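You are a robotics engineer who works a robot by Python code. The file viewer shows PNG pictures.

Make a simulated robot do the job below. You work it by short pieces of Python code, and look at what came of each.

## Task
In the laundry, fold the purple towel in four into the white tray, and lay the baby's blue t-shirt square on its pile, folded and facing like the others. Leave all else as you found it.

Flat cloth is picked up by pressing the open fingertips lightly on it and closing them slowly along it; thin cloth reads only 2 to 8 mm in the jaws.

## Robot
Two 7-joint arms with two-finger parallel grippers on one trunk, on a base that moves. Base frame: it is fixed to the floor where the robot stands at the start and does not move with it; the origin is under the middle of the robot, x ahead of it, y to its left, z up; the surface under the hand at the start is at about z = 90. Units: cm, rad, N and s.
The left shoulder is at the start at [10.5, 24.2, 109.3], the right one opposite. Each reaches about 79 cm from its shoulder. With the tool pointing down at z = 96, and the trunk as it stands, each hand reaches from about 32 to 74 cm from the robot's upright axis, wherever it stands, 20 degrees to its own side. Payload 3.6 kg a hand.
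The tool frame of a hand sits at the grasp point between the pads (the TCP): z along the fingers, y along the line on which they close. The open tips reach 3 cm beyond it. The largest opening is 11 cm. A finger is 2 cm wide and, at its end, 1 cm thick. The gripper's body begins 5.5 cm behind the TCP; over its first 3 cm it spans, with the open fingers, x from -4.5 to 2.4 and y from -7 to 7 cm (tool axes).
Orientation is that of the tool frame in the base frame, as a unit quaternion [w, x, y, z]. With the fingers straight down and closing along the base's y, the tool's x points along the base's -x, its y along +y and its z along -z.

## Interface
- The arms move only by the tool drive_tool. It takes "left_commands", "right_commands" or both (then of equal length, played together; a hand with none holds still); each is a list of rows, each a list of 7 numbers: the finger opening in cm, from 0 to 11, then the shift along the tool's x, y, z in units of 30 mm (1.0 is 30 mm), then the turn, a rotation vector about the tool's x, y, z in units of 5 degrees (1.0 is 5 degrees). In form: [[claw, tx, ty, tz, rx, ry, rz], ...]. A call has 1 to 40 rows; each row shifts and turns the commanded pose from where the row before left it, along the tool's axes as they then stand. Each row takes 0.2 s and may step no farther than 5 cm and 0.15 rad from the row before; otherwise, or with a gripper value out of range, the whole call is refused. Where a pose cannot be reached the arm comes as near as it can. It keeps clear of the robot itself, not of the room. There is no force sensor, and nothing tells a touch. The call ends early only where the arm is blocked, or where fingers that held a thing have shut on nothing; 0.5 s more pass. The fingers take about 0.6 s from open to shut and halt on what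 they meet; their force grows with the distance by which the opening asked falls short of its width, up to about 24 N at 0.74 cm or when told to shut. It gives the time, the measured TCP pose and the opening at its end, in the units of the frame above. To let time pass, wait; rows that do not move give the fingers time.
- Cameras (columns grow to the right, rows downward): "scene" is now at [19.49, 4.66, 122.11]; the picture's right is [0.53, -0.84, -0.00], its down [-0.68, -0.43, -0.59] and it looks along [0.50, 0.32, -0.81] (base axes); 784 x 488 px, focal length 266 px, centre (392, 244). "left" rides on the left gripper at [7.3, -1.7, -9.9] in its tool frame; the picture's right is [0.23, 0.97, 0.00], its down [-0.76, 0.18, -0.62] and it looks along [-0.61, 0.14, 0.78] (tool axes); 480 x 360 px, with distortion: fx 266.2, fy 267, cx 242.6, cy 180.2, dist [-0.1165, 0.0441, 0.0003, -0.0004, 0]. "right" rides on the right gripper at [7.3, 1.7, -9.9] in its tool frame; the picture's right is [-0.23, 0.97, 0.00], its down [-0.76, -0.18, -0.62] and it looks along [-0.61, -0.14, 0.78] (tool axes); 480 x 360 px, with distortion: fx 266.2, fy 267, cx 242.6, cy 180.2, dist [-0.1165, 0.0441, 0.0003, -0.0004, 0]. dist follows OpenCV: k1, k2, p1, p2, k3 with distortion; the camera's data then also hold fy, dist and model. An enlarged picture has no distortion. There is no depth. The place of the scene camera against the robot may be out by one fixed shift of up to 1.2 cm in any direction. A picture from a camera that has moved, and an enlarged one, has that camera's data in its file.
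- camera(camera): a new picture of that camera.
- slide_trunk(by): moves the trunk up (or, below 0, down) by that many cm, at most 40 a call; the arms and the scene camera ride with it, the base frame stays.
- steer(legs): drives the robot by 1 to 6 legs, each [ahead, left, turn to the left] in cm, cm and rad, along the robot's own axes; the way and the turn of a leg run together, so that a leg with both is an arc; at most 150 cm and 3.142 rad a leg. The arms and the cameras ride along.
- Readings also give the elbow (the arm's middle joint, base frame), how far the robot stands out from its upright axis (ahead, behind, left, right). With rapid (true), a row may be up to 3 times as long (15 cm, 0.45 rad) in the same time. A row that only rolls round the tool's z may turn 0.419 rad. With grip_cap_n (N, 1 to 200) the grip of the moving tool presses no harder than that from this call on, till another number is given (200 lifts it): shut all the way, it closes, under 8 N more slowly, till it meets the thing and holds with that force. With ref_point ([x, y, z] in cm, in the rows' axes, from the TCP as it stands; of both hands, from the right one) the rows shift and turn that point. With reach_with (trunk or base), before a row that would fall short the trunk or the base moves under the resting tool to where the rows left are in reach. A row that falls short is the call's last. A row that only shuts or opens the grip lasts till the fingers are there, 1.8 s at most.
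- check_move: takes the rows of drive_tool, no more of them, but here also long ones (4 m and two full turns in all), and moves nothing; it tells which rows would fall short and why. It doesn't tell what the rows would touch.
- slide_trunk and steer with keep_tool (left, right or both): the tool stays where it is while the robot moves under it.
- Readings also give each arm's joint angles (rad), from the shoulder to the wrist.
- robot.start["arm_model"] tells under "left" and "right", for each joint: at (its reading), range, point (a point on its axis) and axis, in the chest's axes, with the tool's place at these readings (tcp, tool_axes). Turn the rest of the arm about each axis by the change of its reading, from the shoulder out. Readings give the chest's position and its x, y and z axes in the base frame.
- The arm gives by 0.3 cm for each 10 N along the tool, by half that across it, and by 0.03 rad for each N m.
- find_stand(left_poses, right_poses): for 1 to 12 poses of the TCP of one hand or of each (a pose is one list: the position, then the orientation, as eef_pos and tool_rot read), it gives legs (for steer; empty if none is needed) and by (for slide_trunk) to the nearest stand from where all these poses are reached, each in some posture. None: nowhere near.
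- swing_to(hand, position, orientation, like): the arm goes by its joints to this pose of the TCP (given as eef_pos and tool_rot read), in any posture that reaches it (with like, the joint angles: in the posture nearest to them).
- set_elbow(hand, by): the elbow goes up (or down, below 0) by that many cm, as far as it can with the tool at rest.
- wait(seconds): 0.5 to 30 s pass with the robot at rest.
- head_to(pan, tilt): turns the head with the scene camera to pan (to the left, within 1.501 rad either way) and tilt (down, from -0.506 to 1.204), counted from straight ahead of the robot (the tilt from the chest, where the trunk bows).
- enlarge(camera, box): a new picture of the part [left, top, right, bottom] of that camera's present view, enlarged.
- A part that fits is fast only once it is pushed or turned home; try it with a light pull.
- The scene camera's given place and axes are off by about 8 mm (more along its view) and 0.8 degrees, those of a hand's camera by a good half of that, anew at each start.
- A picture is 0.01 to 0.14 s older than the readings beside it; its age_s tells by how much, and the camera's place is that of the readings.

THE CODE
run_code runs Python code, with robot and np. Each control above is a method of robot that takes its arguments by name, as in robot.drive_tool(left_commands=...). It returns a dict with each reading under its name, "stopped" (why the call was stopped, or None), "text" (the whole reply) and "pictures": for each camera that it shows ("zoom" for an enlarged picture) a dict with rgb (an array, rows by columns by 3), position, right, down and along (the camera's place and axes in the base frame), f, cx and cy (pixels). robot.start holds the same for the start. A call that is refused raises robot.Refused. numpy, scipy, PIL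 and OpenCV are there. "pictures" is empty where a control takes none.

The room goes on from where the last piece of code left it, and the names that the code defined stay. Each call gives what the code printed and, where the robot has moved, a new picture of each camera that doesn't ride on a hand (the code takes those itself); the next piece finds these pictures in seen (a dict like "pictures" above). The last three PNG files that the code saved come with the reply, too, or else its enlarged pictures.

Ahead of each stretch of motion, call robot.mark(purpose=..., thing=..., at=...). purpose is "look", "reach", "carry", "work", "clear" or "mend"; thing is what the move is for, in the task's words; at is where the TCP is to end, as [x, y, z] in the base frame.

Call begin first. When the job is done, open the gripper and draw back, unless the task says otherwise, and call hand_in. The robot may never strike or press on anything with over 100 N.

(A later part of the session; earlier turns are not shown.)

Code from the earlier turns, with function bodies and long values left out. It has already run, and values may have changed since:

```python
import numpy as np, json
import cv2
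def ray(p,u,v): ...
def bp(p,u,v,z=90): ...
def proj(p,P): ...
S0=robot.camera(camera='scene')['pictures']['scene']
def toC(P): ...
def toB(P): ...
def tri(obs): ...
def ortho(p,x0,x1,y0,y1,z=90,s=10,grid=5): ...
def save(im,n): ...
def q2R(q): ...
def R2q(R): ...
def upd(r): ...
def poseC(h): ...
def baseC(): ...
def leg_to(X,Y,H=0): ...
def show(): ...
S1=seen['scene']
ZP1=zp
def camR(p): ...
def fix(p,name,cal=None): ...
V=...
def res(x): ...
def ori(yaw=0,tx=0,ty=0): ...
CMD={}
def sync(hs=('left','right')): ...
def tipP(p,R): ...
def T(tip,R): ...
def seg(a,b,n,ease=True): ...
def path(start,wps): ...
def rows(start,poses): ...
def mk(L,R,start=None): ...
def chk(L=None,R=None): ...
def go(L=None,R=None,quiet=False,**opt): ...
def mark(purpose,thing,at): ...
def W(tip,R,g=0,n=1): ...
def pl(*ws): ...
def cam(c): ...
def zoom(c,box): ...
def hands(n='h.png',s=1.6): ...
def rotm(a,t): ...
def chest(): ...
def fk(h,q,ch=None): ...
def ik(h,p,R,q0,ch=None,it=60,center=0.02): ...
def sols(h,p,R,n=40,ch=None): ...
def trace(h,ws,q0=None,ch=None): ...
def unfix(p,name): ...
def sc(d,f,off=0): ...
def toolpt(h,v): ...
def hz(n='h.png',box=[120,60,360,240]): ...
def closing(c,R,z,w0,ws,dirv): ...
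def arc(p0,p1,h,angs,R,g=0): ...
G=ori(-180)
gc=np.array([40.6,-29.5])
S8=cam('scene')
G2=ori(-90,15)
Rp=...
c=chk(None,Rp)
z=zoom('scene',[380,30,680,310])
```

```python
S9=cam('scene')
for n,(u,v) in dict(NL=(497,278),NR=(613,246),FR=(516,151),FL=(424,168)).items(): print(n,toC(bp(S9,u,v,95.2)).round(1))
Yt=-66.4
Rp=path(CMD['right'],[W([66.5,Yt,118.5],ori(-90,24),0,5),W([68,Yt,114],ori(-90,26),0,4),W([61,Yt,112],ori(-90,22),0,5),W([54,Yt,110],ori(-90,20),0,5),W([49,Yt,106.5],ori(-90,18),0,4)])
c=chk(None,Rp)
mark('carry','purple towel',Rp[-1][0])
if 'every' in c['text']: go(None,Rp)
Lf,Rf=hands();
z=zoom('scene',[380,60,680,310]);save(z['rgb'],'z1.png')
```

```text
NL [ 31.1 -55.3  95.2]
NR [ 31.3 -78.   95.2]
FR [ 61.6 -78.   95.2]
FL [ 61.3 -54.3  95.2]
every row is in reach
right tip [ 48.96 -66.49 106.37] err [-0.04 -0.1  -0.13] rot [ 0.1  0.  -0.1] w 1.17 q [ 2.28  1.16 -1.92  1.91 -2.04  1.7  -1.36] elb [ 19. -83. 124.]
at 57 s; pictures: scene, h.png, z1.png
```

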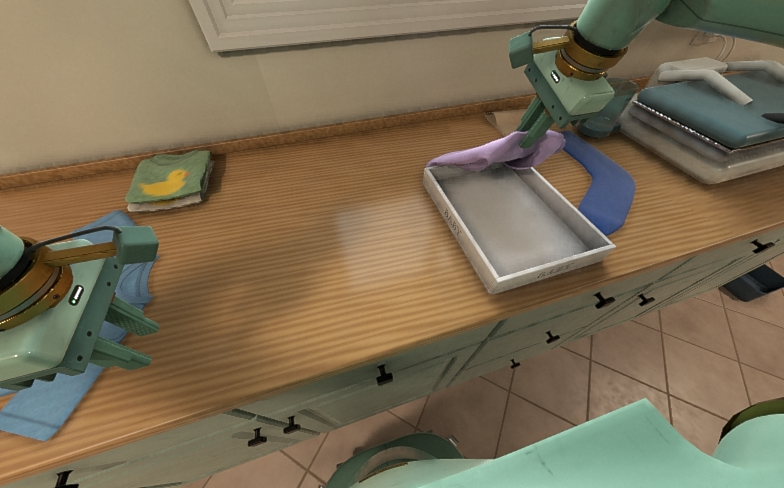

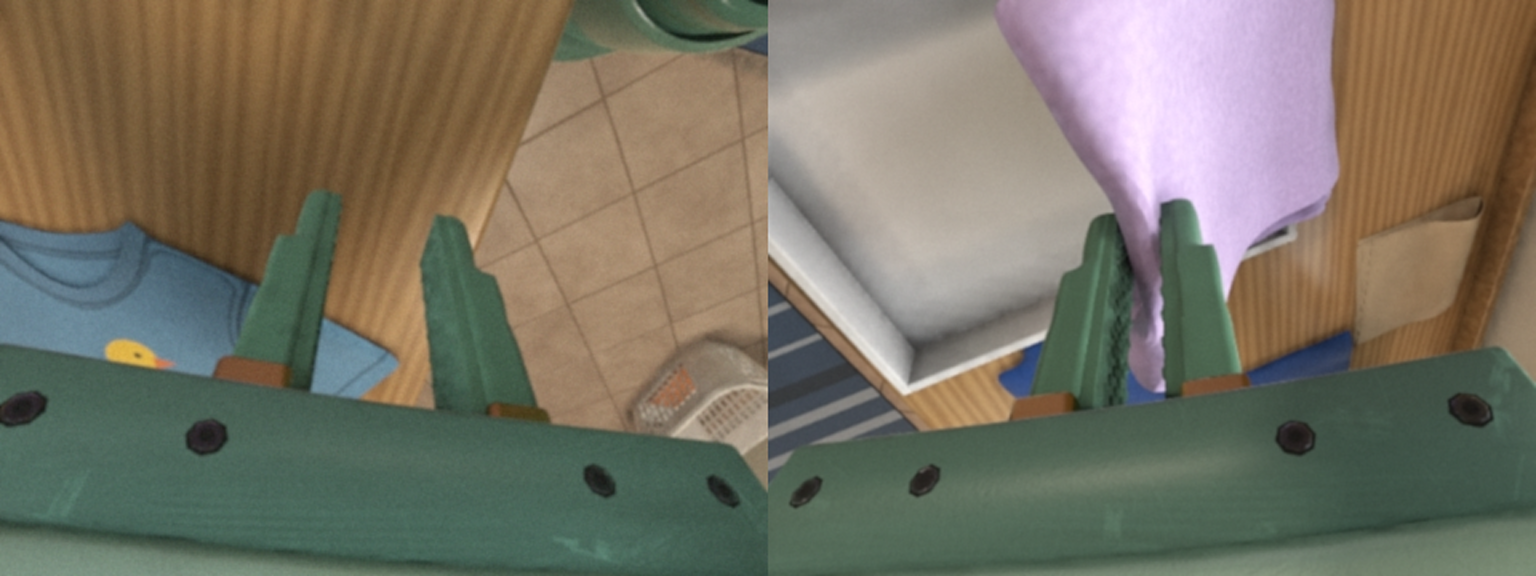

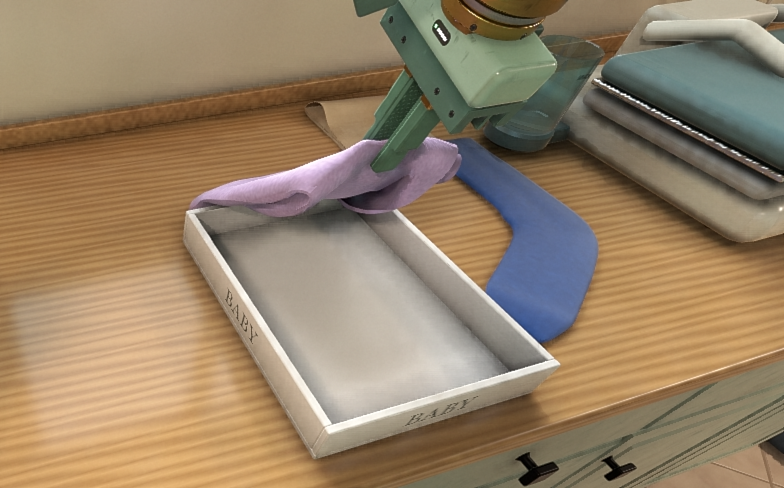

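```python
z=zoom('scene',[415,115,575,205]);save(z['rgb'],'z1.png')
S9=cam('scene')
print(toC(bp(S9,427,164,95.6)).round(1),toC(bp(Rf,(1327-768)/1.6,208/1.6,94.5)).round(1),toC(bp(Rf,(1338-768)/1.6,180/1.6,95.5)).round(1))
save(cv2.resize(Rf['rgb'],None,fx=2,fy=2,interpolation=cv2.INTER_CUBIC),'r.png')
```

```text
[ 62.  -55.2  95.6] [ 64.7 -77.   94.5] [ 64.9 -74.3  95.5]
at 57 s; pictures: z1.png, r.png
```

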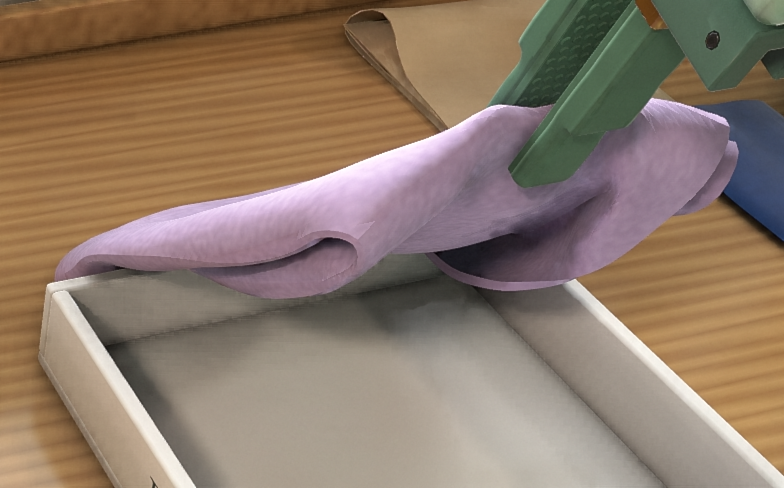

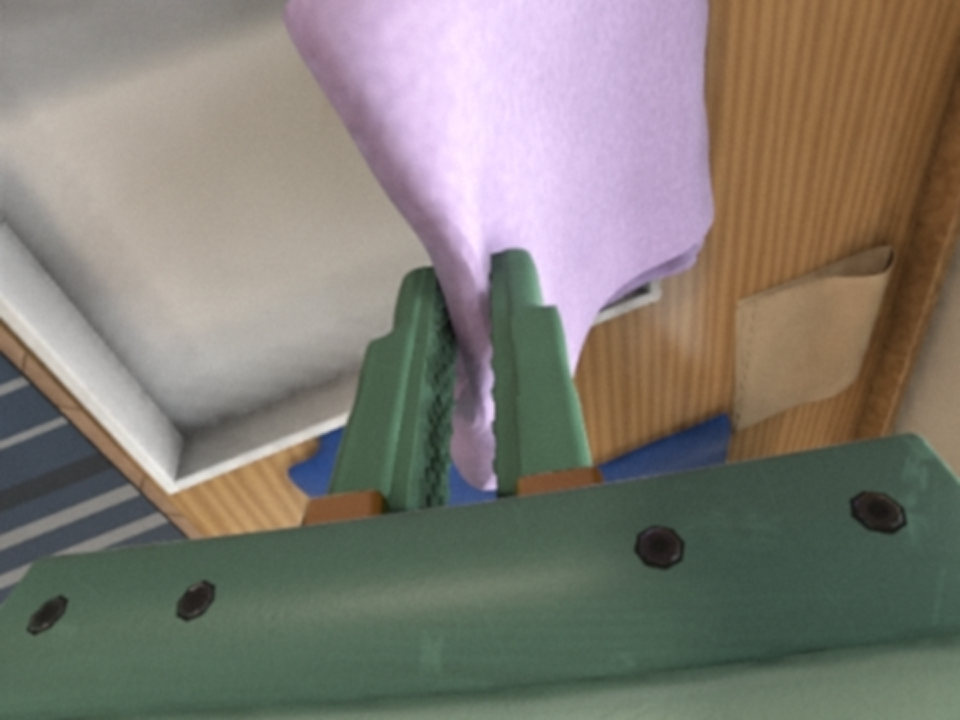

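```python
Yt=-67.2
Rp=path(CMD['right'],[W([43.5,-67.2,101.5],ori(-90,18),0,5),W([39.5,Yt,97],ori(-90,18),0,5),W([37,Yt,94.5],ori(-90,18),0,4)])
c=chk(None,Rp)
mark('carry','purple towel',Rp[-1][0])
if 'every' in c['text']: go(None,Rp)
Lf,Rf=hands();
z=zoom('scene',[400,130,640,310]);save(z['rgb'],'z1.png')
```

```text
every row is in reach
right tip [ 36.99 -67.27  94.38] err [ 0.   -0.07 -0.11] rot [-0.   0.1  0.1] w 1.17 q [ 2.09  1.55 -2.02  2.4  -2.33  1.55 -1.14] elb [  9. -87. 118.]
at 60 s; pictures: scene, h.png, z1.png
```

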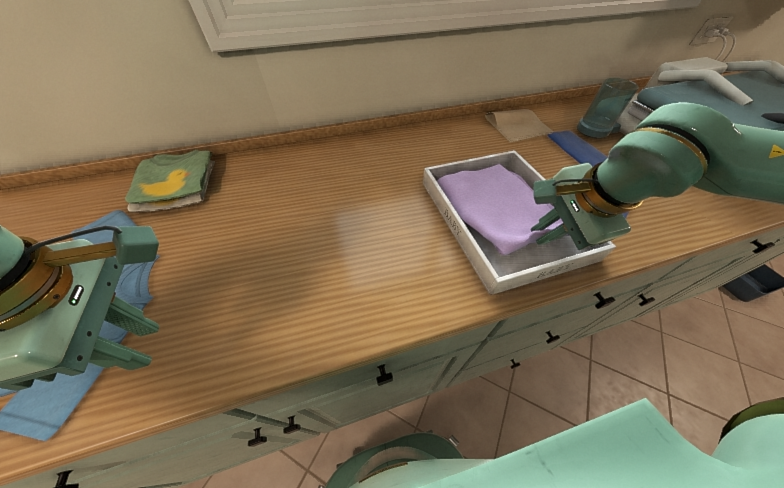

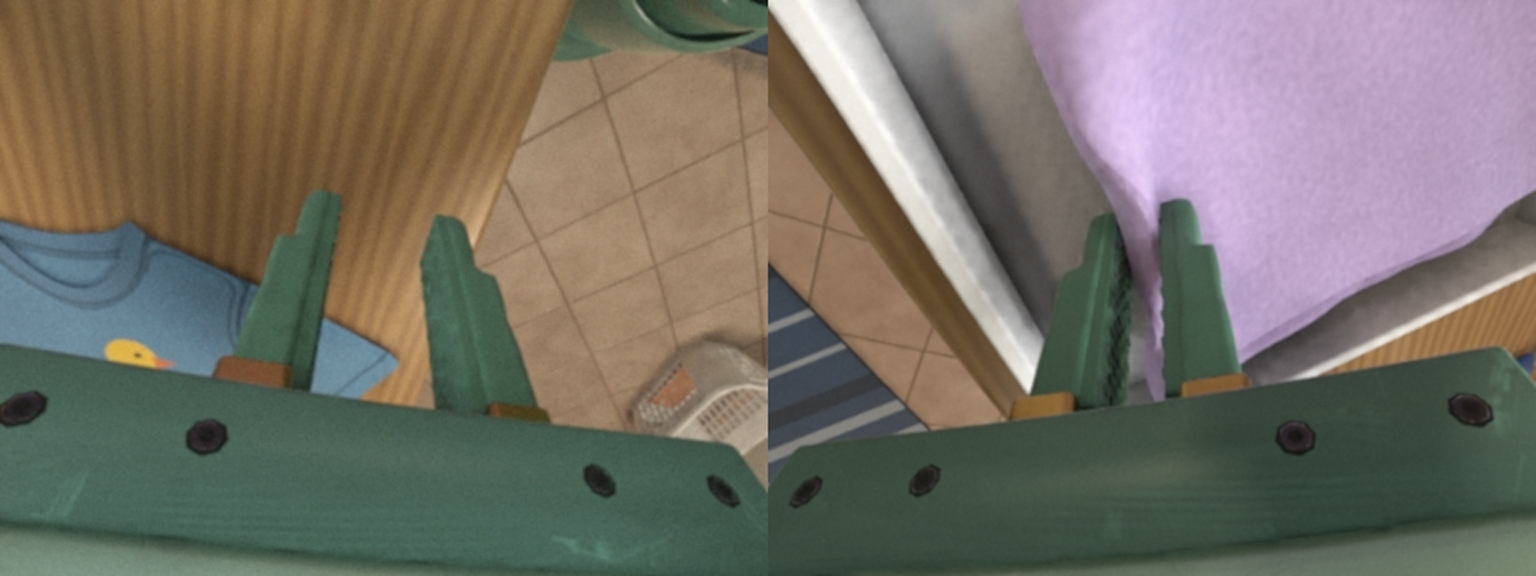

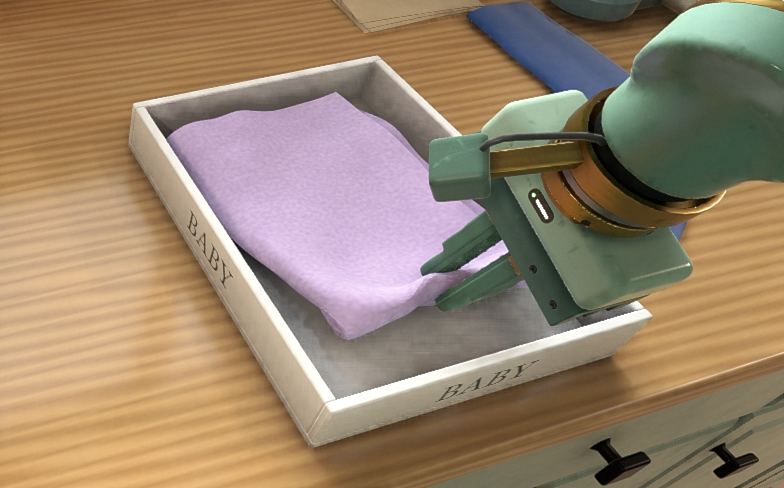

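```python
Rp=path(CMD['right'],[W([36.3,Yt,93.3],ori(-90,17),0,3)])
mark('carry','purple towel',Rp[-1][0]);go(None,Rp)
Rp=path(CMD['right'],[W([36.1,Yt,93.5],ori(-90,17),3.4,4),W([34.6,Yt,97],ori(-90,10),3.4,4),W([35,-62,104],ori(-90,3),3.5,5)])
c=chk(None,Rp)
mark('clear','purple towel',Rp[-1][0])
if 'every' in c['text']: go(None,Rp)
Lf,Rf=hands();
z=zoom('scene',[400,130,640,310]);save(z['rgb'],'z1.png')
save(ortho(z,25,70,-85,-48,z=92.3,s=20),'o1.png')
```

```text
right tip [ 36.28 -67.25  93.12] err [-0.02 -0.06 -0.18] rot [ 0.3 -0.   0. ] w 1.17 q [ 2.06  1.56 -2.04  2.4  -2.34  1.52 -1.13] elb [  9. -87. 117.]
every row is in reach
right tip [ 35.03 -62.06 103.88] err [ 0.02 -0.06 -0.12] rot [ 0.1 -0.2 -0. ] w 3.38 q [ 2.24  1.28 -1.83  2.29 -2.    1.98 -1.22] elb [ 16. -85. 123.]
at 65 s; pictures: scene, h.png, z1.png, o1.png
```

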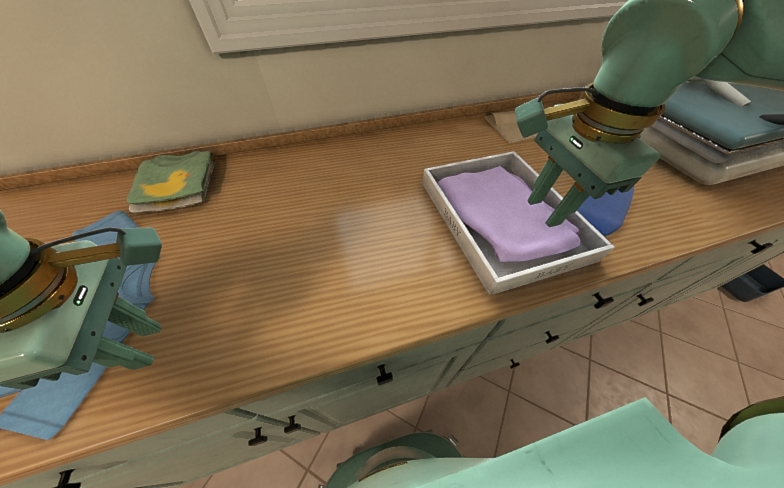

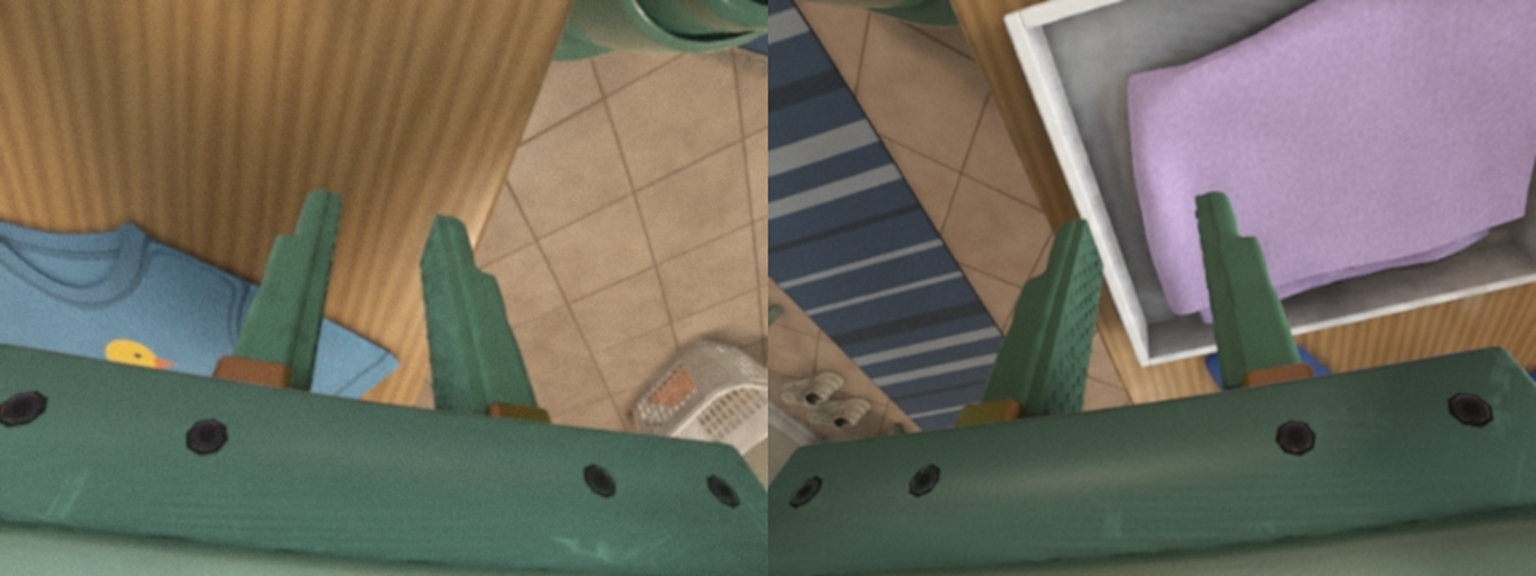

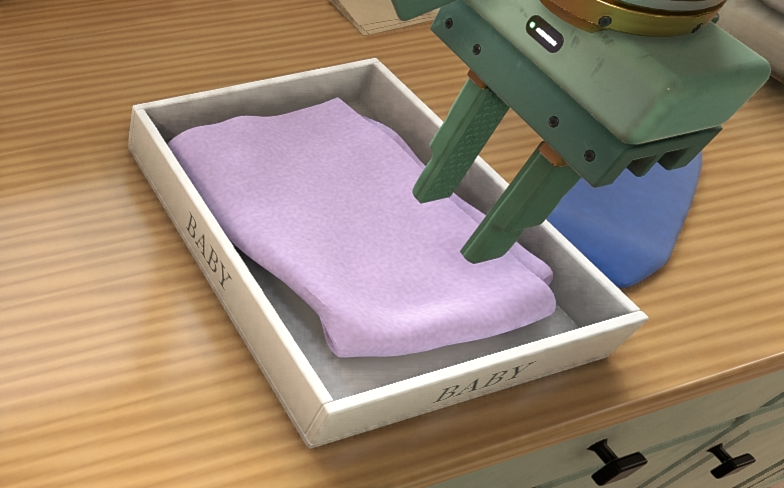

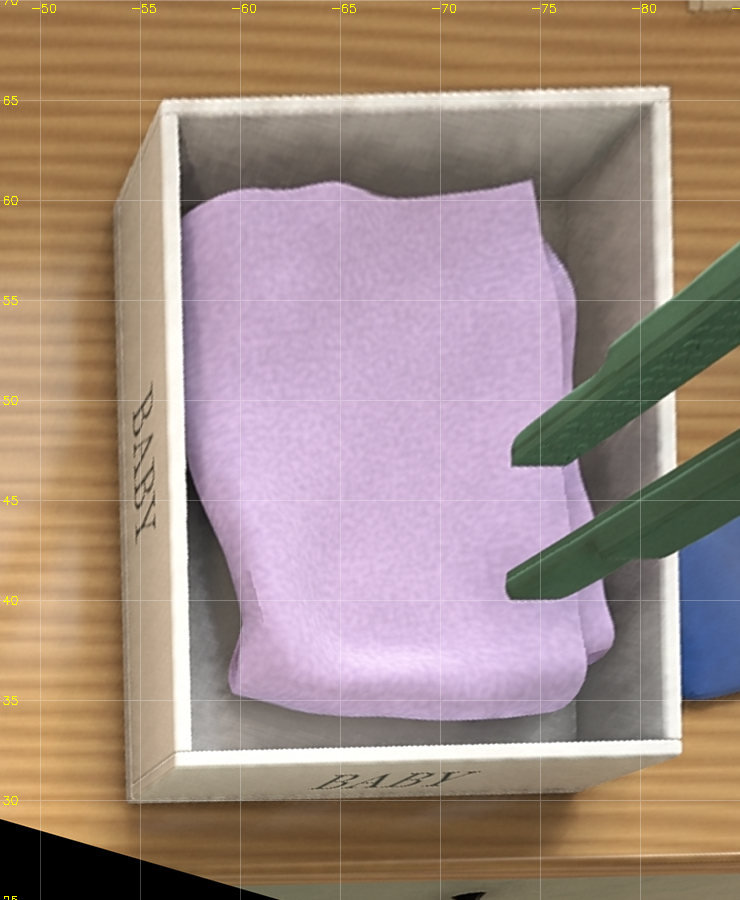

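```python
P,e=tri([(z,338,98),(Rf,(1523-768)/1.6,215/1.6)]);print('towel top far right',toC(P).round(1),e)
P,e=tri([(z,338,357),(Rf,(1130-768)/1.6,75/1.6)]);print('towel near left',toC(P).round(1),e)
P,e=tri([(z,649,316),(Rf,(1146-768)/1.6,366/1.6)]);print('tray NR',toC(P).round(1),e)
ZP2=zoom('scene',[115,140,235,220]);save(ZP2['rgb'],'z1.png')
z2=zoom('left',[0,120,160,240]);save(cv2.resize(z2['rgb'],None,fx=2,fy=2,interpolation=cv2.INTER_CUBIC),'z2.png')
z3=zoom('scene',[0,380,100,450]);save(z3['rgb'],'z3.png')
```

```text
towel top far right [ 59.2 -73.1  93.6] [array([0.5, 0.4]), array([ 0.6, -0.3])]
towel near left [ 35.1 -59.1  92.9] [array([-1.5, -0.3]), array([-0.5,  1.1])]
tray NR [ 31.1 -78.3  95.3] [array([-1.8,  0.8]), array([0. , 0.9])]
at 65 s; pictures: z1.png, z2.png, z3.png
```

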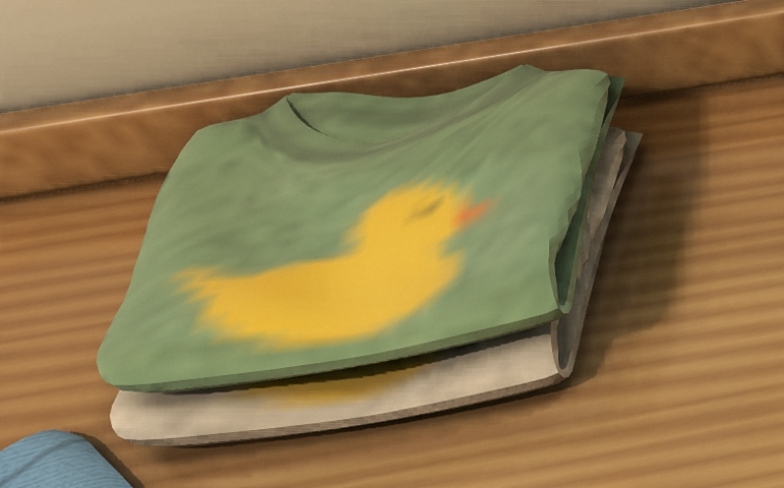

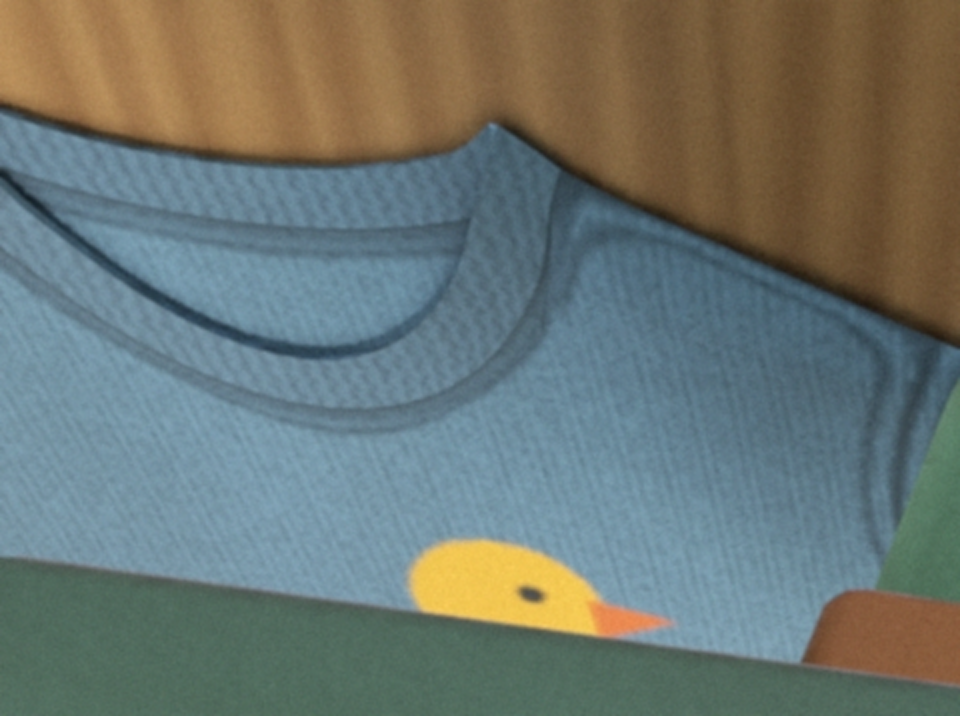

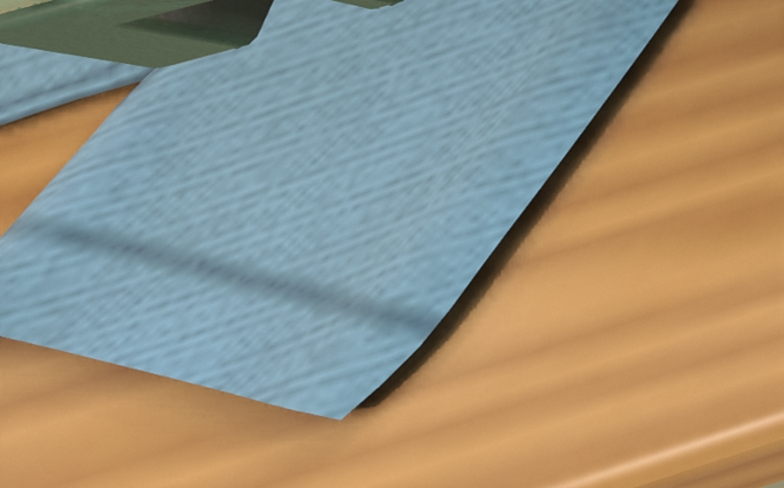

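```python
Z0=dict(S0);Z0.update(f=1441.4,cx=511.3,cy=943.5);Z0=fix(Z0,'scene');Z1=fix(ZP1,'scene');Lb2=fix(V['Lb'][0],'left')
obs=dict(beak=[(Z0,487,213),(Z1,492,252),(ZP2,492,204),(Lb2,97/1.6,146/1.6)],
gNR=[(Z0,552,322),(Z1,487,378),(ZP2,563,315),(Lb2,211/1.6,114/1.6)],
gNL=[(Z0,175,305),(Z1,122,255),(ZP2,100,372),(Lb2,215/1.6,305/1.6)],
gFR=[(Z0,555,117),(Z1,662,185),(ZP2,607,72)],
neckR=[(Z0,472,103),(Z1,598,151),(ZP2,525,66)],
yNR=[(Z0,527,383),(Z1,440,442),(ZP2,568,377),(Lb2,236/1.6,121/1.6)],
yNL=[(Z0,160,358),(Z1,95,308),(ZP2,112,425)])
for k,o in obs.items():
    P,e=tri(o);print(k,toC(P).round(1),np.round(e,0).tolist())
for k,(u,v) in dict(gFL=(198,130),neckL=(288,97),neckR=(525,66),gFR=(607,72)).items(): print(k,toC(bp(ZP2,u,v,95)).round(1))
save(ortho(ZP2,60,92,-12,18,z=94.8,s=25,grid=2),'o1.png')
S0f=fix(S0,'scene');S1f=fix(S1,'scene')
save(np.hstack([ortho(S0f,24,76,-5,42,z=90.9,s=16),ortho(S1f,24,76,-5,42,z=90.9,s=16)]),'o2.png')
```

```text
beak [75.2 -3.5 94.4] [[-3.0, -0.0], [2.0, -2.0], [-1.0, -0.0], [1.0, -1.0]]
gNR [69.2 -6.3 93.4] [[1.0, -0.0], [-4.0, -0.0], [-1.0, -1.0], [-0.0, -1.0]]
gNL [69.   7.6 94.1] [[2.0, 1.0], [1.0, -6.0], [6.0, 8.0], [-1.0, 1.0]]
gFR [83.7 -6.3 94.2] [[-1.0, 2.0], [4.0, -2.0], [-2.0, 1.0]]
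neckR [86.2 -2.7 93.7] [[0.0, 2.0], [-0.0, -2.0], [0.0, -1.0]]
yNR [68.4 -5.4 91.3] [[1.0, 1.0], [-1.0, -1.0], [-3.0, -0.0], [-0.0, -1.0]]
yNL [69.   8.7 91.9] [[-2.0, 0.0], [2.0, -7.0], [5.0, 6.0]]
gFL [82.4  7.6 95. ]
neckL [83.9  4.8 95. ]
neckR [83.6 -3.8 95. ]
gFR [82.3 -7.  95. ]
at 65 s; pictures: o1.png, o2.png
```

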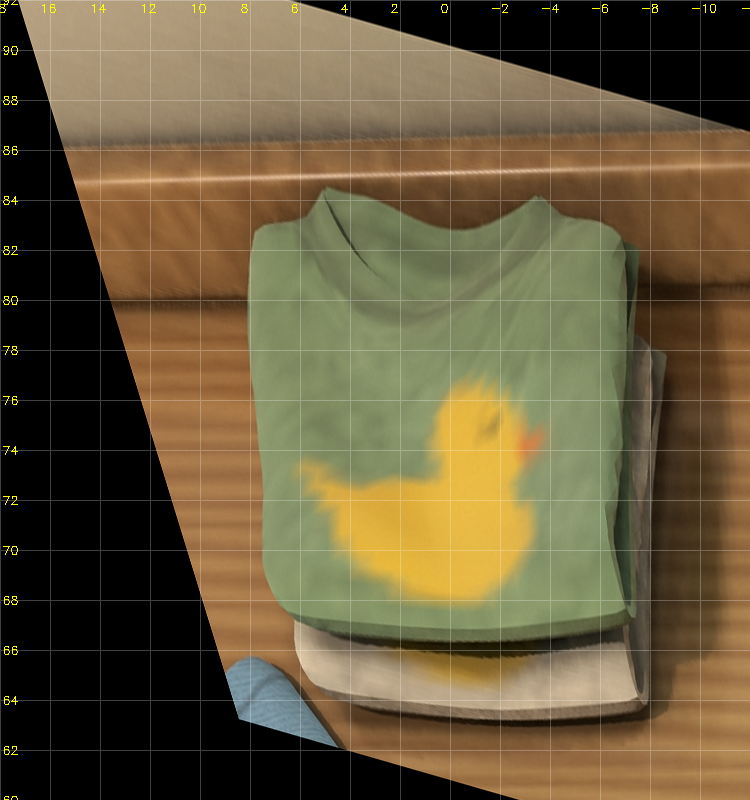

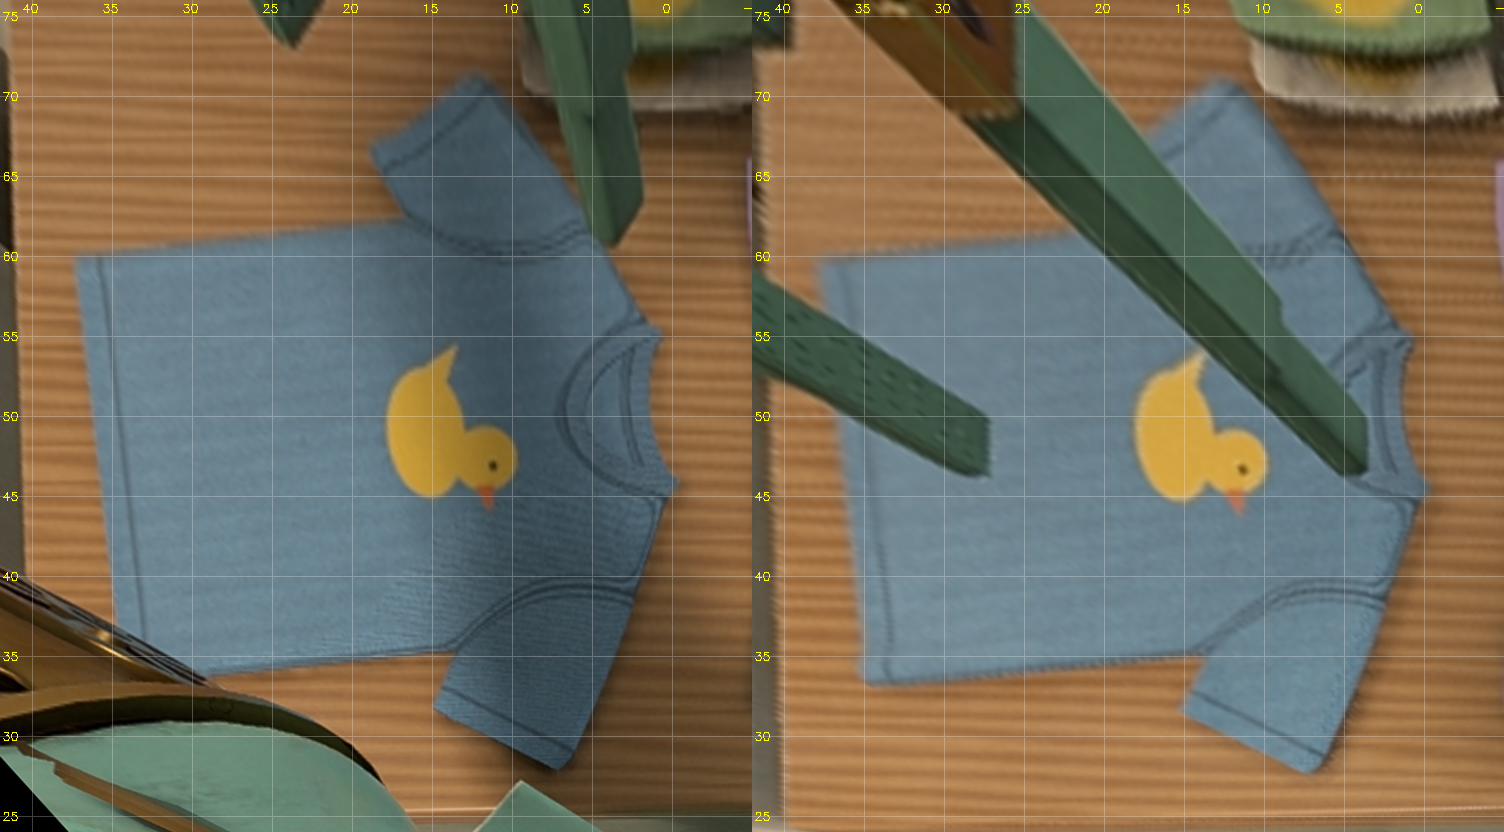

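```python
leg=leg_to(-2,19);print(leg)
mark('reach',"baby's blue t-shirt",poseC('left')[0]+[0,leg[1],0])
r=upd(robot.steer(legs=[leg]))
r=upd(robot.head_to(pan=0.0,tilt=0.9));show();sync()
S10=cam('scene');hands()
save(ortho(S10,24,92,-25,45,z=90.9,s=14),'o1.png')
```

```text
[0.020030269547777646, 50.53402729925422, 0.0]
t 69.6 stopped None base [-2.2320e+00  1.8676e+01  6.0000e-03] chest [  3.3  18.8 118.1] trunk [-29.4, 46.9]
left [ 31.82  42.42 101.74] z [ 0.  0. -1.] y [-1.   -0.01 -0.  ] w 2.83 q [2.053, 1.082, -1.812, 2.416, -2.0, 1.803, -0.826] elb [ 21.  69. 123.]
right [ 34.88 -11.52 106.89] z [ 0.06  0.   -1.  ] y [1.   0.01 0.06] w 3.38 q [2.238, 1.279, -1.834, 2.292, -2.005, 1.976, -1.22] elb [ 16. -34. 123.]
at 70 s; pictures: scene, h.png, o1.png
```

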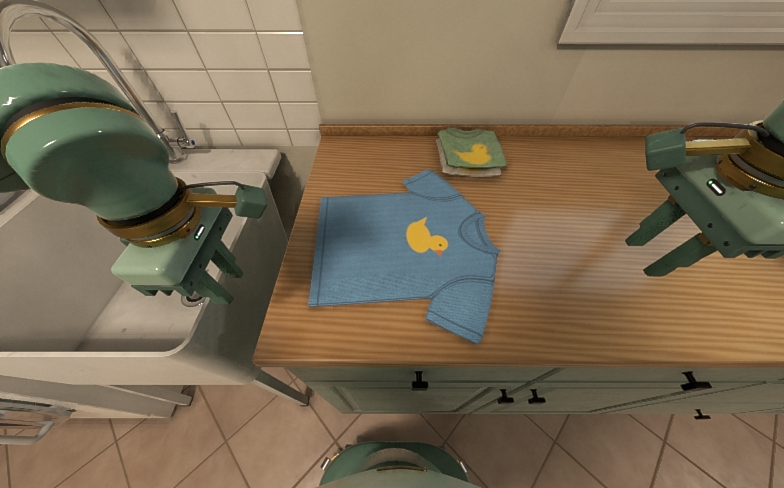

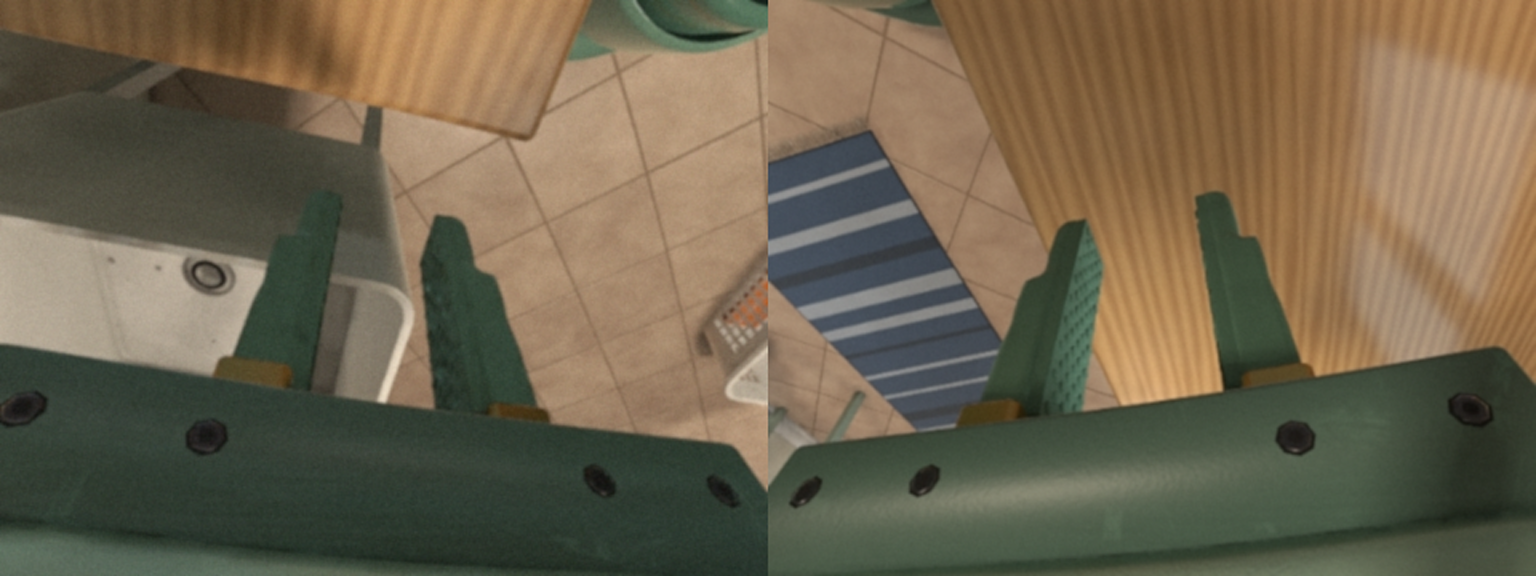

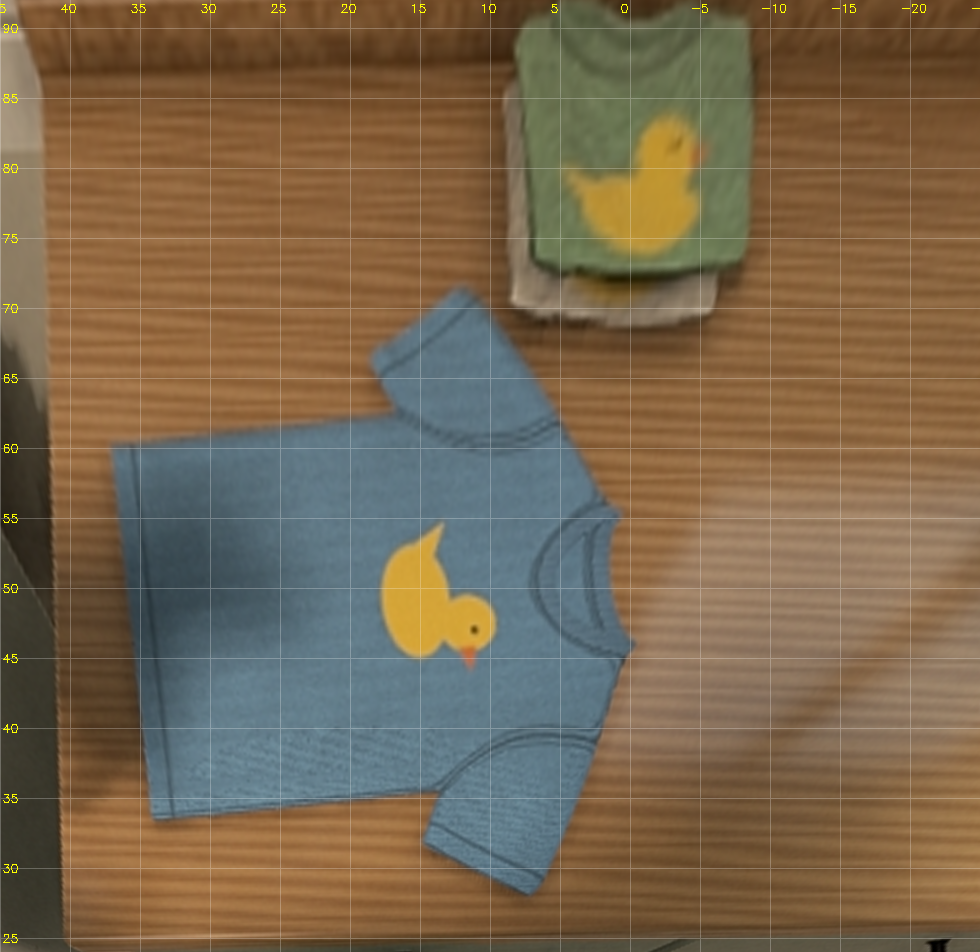

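```python
N0=np.array([50.65,0.2]);es=np.array([46.8,35.55])-N0;es/=np.linalg.norm(es);et=np.array([es[1],-es[0]])
sh=lambda s,t:N0+s*es+t*et
gr=sh(5,7.6);gl=sh(33.2,6.5);d=gl-gr;ang=np.degrees(np.arctan2(-d[0],d[1]));print(gr,gl,ang,np.linalg.norm(d))
A,B=ori(90+ang),ori(-90+ang)
Lp=path(CMD['left'],[W([*(gl+[-6,2]),97],ori(90+ang*.7),4.5,7),W([*gl,92.5],A,4.5,5),W([*gl,90.0],A,4.5,4)])
Rp=path(CMD['right'],[W([*(gr+[-6,-4]),98],ori(-90+ang*.7),4.5,7),W([*gr,93],B,4.5,5),W([*gr,90.5],B,4.5,4)])
c=chk(Lp,Rp)
mark('reach',"baby's blue t-shirt",Rp[-1][0])
if 'every' in c['text']: go(Lp,Rp)
hz();
```

```text
[57.66396978  5.99346424] [53.51720376 33.90859153] 8.449445159845597 28.22144574609884
every row is in reach
left tip [53.52 33.85 90.09] err [-0.01 -0.06  0.09] rot [ 0.1 -0.2 -0.3] w 4.53 q [ 1.76  0.46 -1.82  1.41 -1.99  1.61 -0.98] elb [ 34.  55. 118.]
right tip [57.74  5.98 90.57] err [ 0.08 -0.01  0.07] rot [-0.1 -0.1  0.1] w 4.39 q [ 1.76  0.32 -1.82  1.13 -1.93  1.63 -1.4 ] elb [ 36. -12. 118.]
at 73 s; pictures: scene, h.png
```

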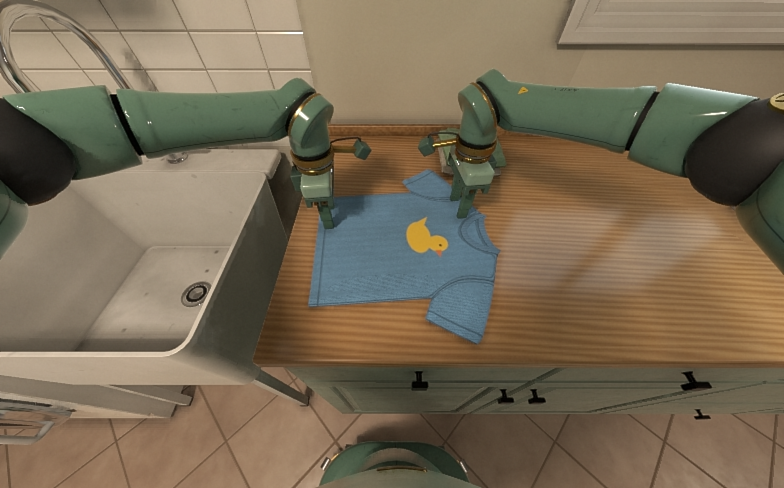

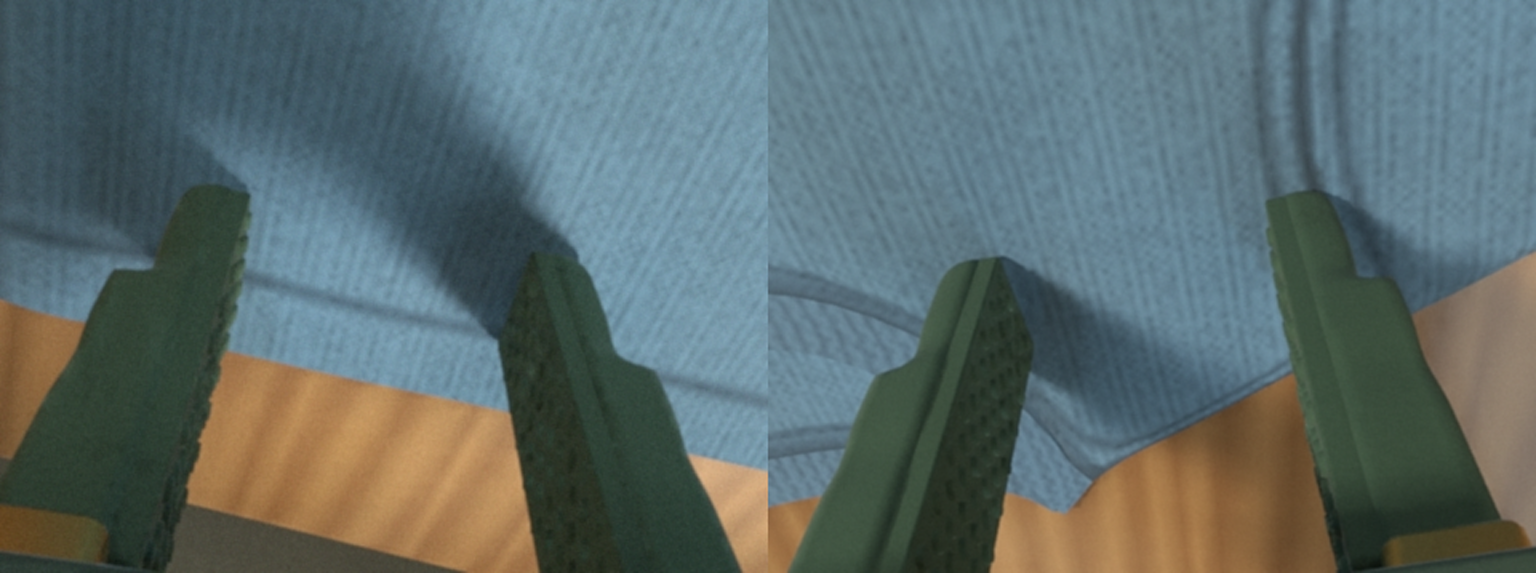

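```python
ws=[4.5,4,3.5,3,2.5,2,1.5,1,0.5,0,0]
mark('work',"baby's blue t-shirt",T([*gr,90.35],B))
go(closing(gl,A,89.85,4.5,ws,[0,0]),closing(gr,B,90.35,4.5,ws,[0,0]))
hz();
z=zoom('scene',[280,140,540,360]);save(z['rgb'],'z1.png')
```

```text
left tip [53.51 33.83 90.06] err [-0.01 -0.07  0.21] rot [-0.1 -0.1  0.2] w 0.53 q [ 1.76  0.46 -1.81  1.4  -1.98  1.61 -0.98] elb [ 34.  54. 118.]
right tip [57.69  6.01 90.54] err [0.02 0.01 0.19] rot [ 0.1 -0.1 -0.1] w 0.44 q [ 1.76  0.32 -1.82  1.14 -1.93  1.63 -1.4 ] elb [ 36. -12. 118.]
at 82 s; pictures: scene, h.png, z1.png
```

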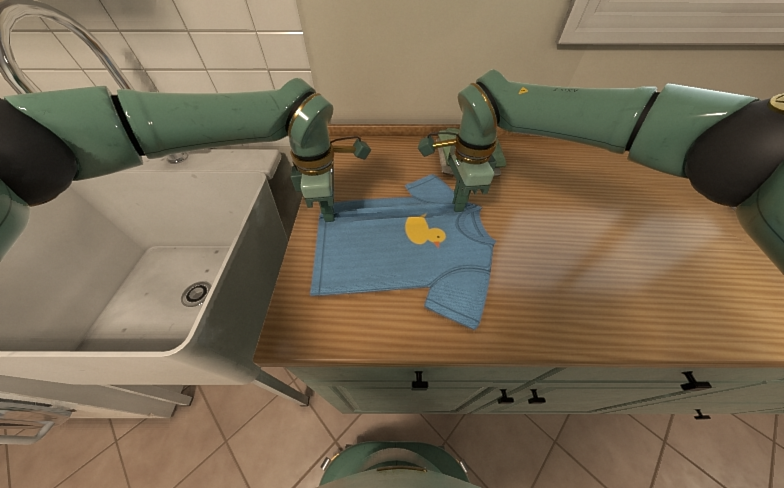

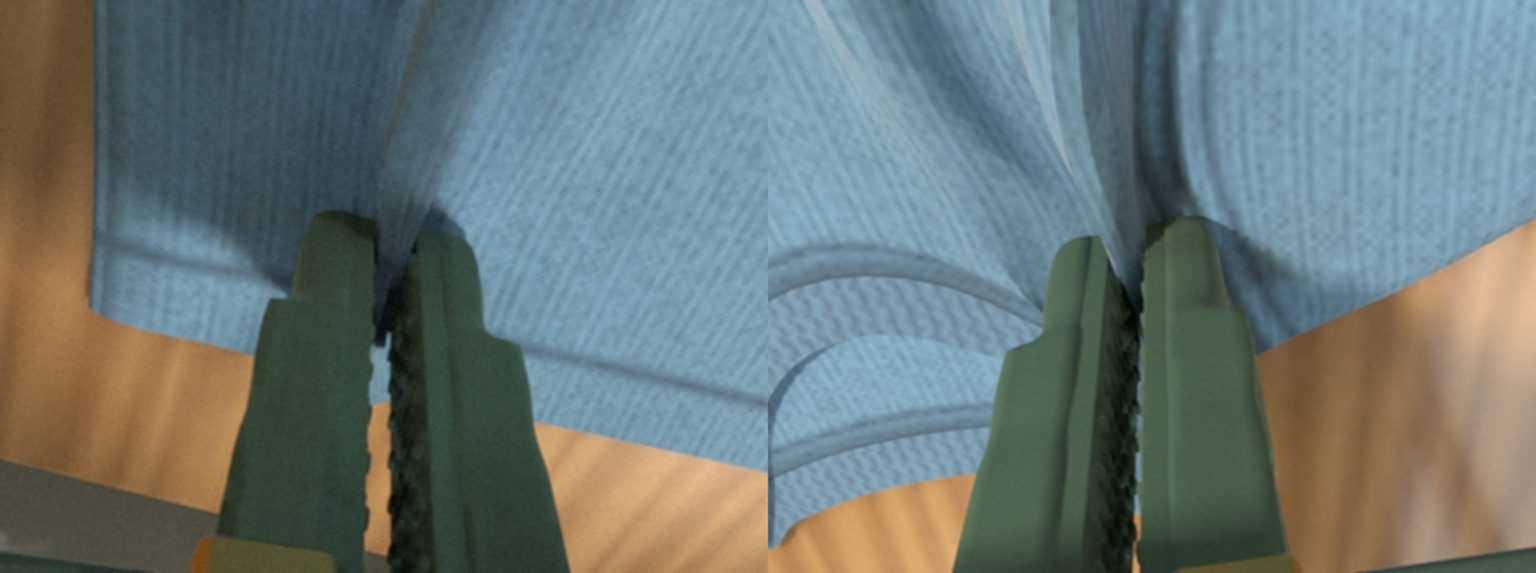

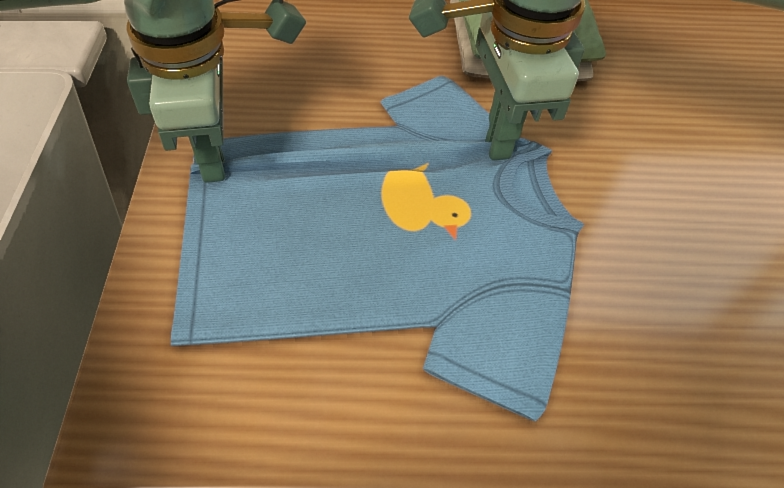

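```python
Dd=np.linalg.norm(d)
def pair(c,z,a,tx,g=0,n=1,D=None,dz=-0.5):
    D=D or Dd;u=np.array([-np.sin(np.radians(a)),np.cos(np.radians(a))])*D/2;c=np.array(c,float)
    return W([*(c+u),z+dz],ori(90+a,tx),g,n),W([*(c-u),z],ori(-90+a,tx),g,n)
def paths(ps): return path(CMD['left'],[p[0] for p in ps]),path(CMD['right'],[p[1] for p in ps])
c0=(gl+gr)/2
Lp,Rp=paths([pair(c0,92,ang,0,0,2),pair(c0+[-0.5,-0.7],104,5,4,0,8),pair([58.5,17],115,0,12,0,8),pair([62.5,16.2],120.5,-2.2,18,0,7)])
c=chk(Lp,Rp)
mark('work',"baby's blue t-shirt",Rp[-1][0])
if 'every' in c['text']: go(Lp,Rp)
hands();
z=zoom('scene',[270,0,550,260]);save(z['rgb'],'z1.png')
```

```text
every row is in reach
left tip [ 62.98  30.32 120.01] err [-0.08  0.01  0.01] rot [-0.  -0.3  0.1] w 0.32 q [ 2.24  0.15 -1.8   0.82 -1.9   1.89 -1.58] elb [ 33.  45. 133.]
right tip [ 61.99   2.2  120.48] err [ 0.02  0.1  -0.02] rot [-0.1 -0.2  0.2] w 0.41 q [ 2.28  0.34 -1.8   1.   -1.92  1.9  -1.5 ] elb [ 32. -13. 133.]
at 88 s; pictures: scene, h.png, z1.png
```

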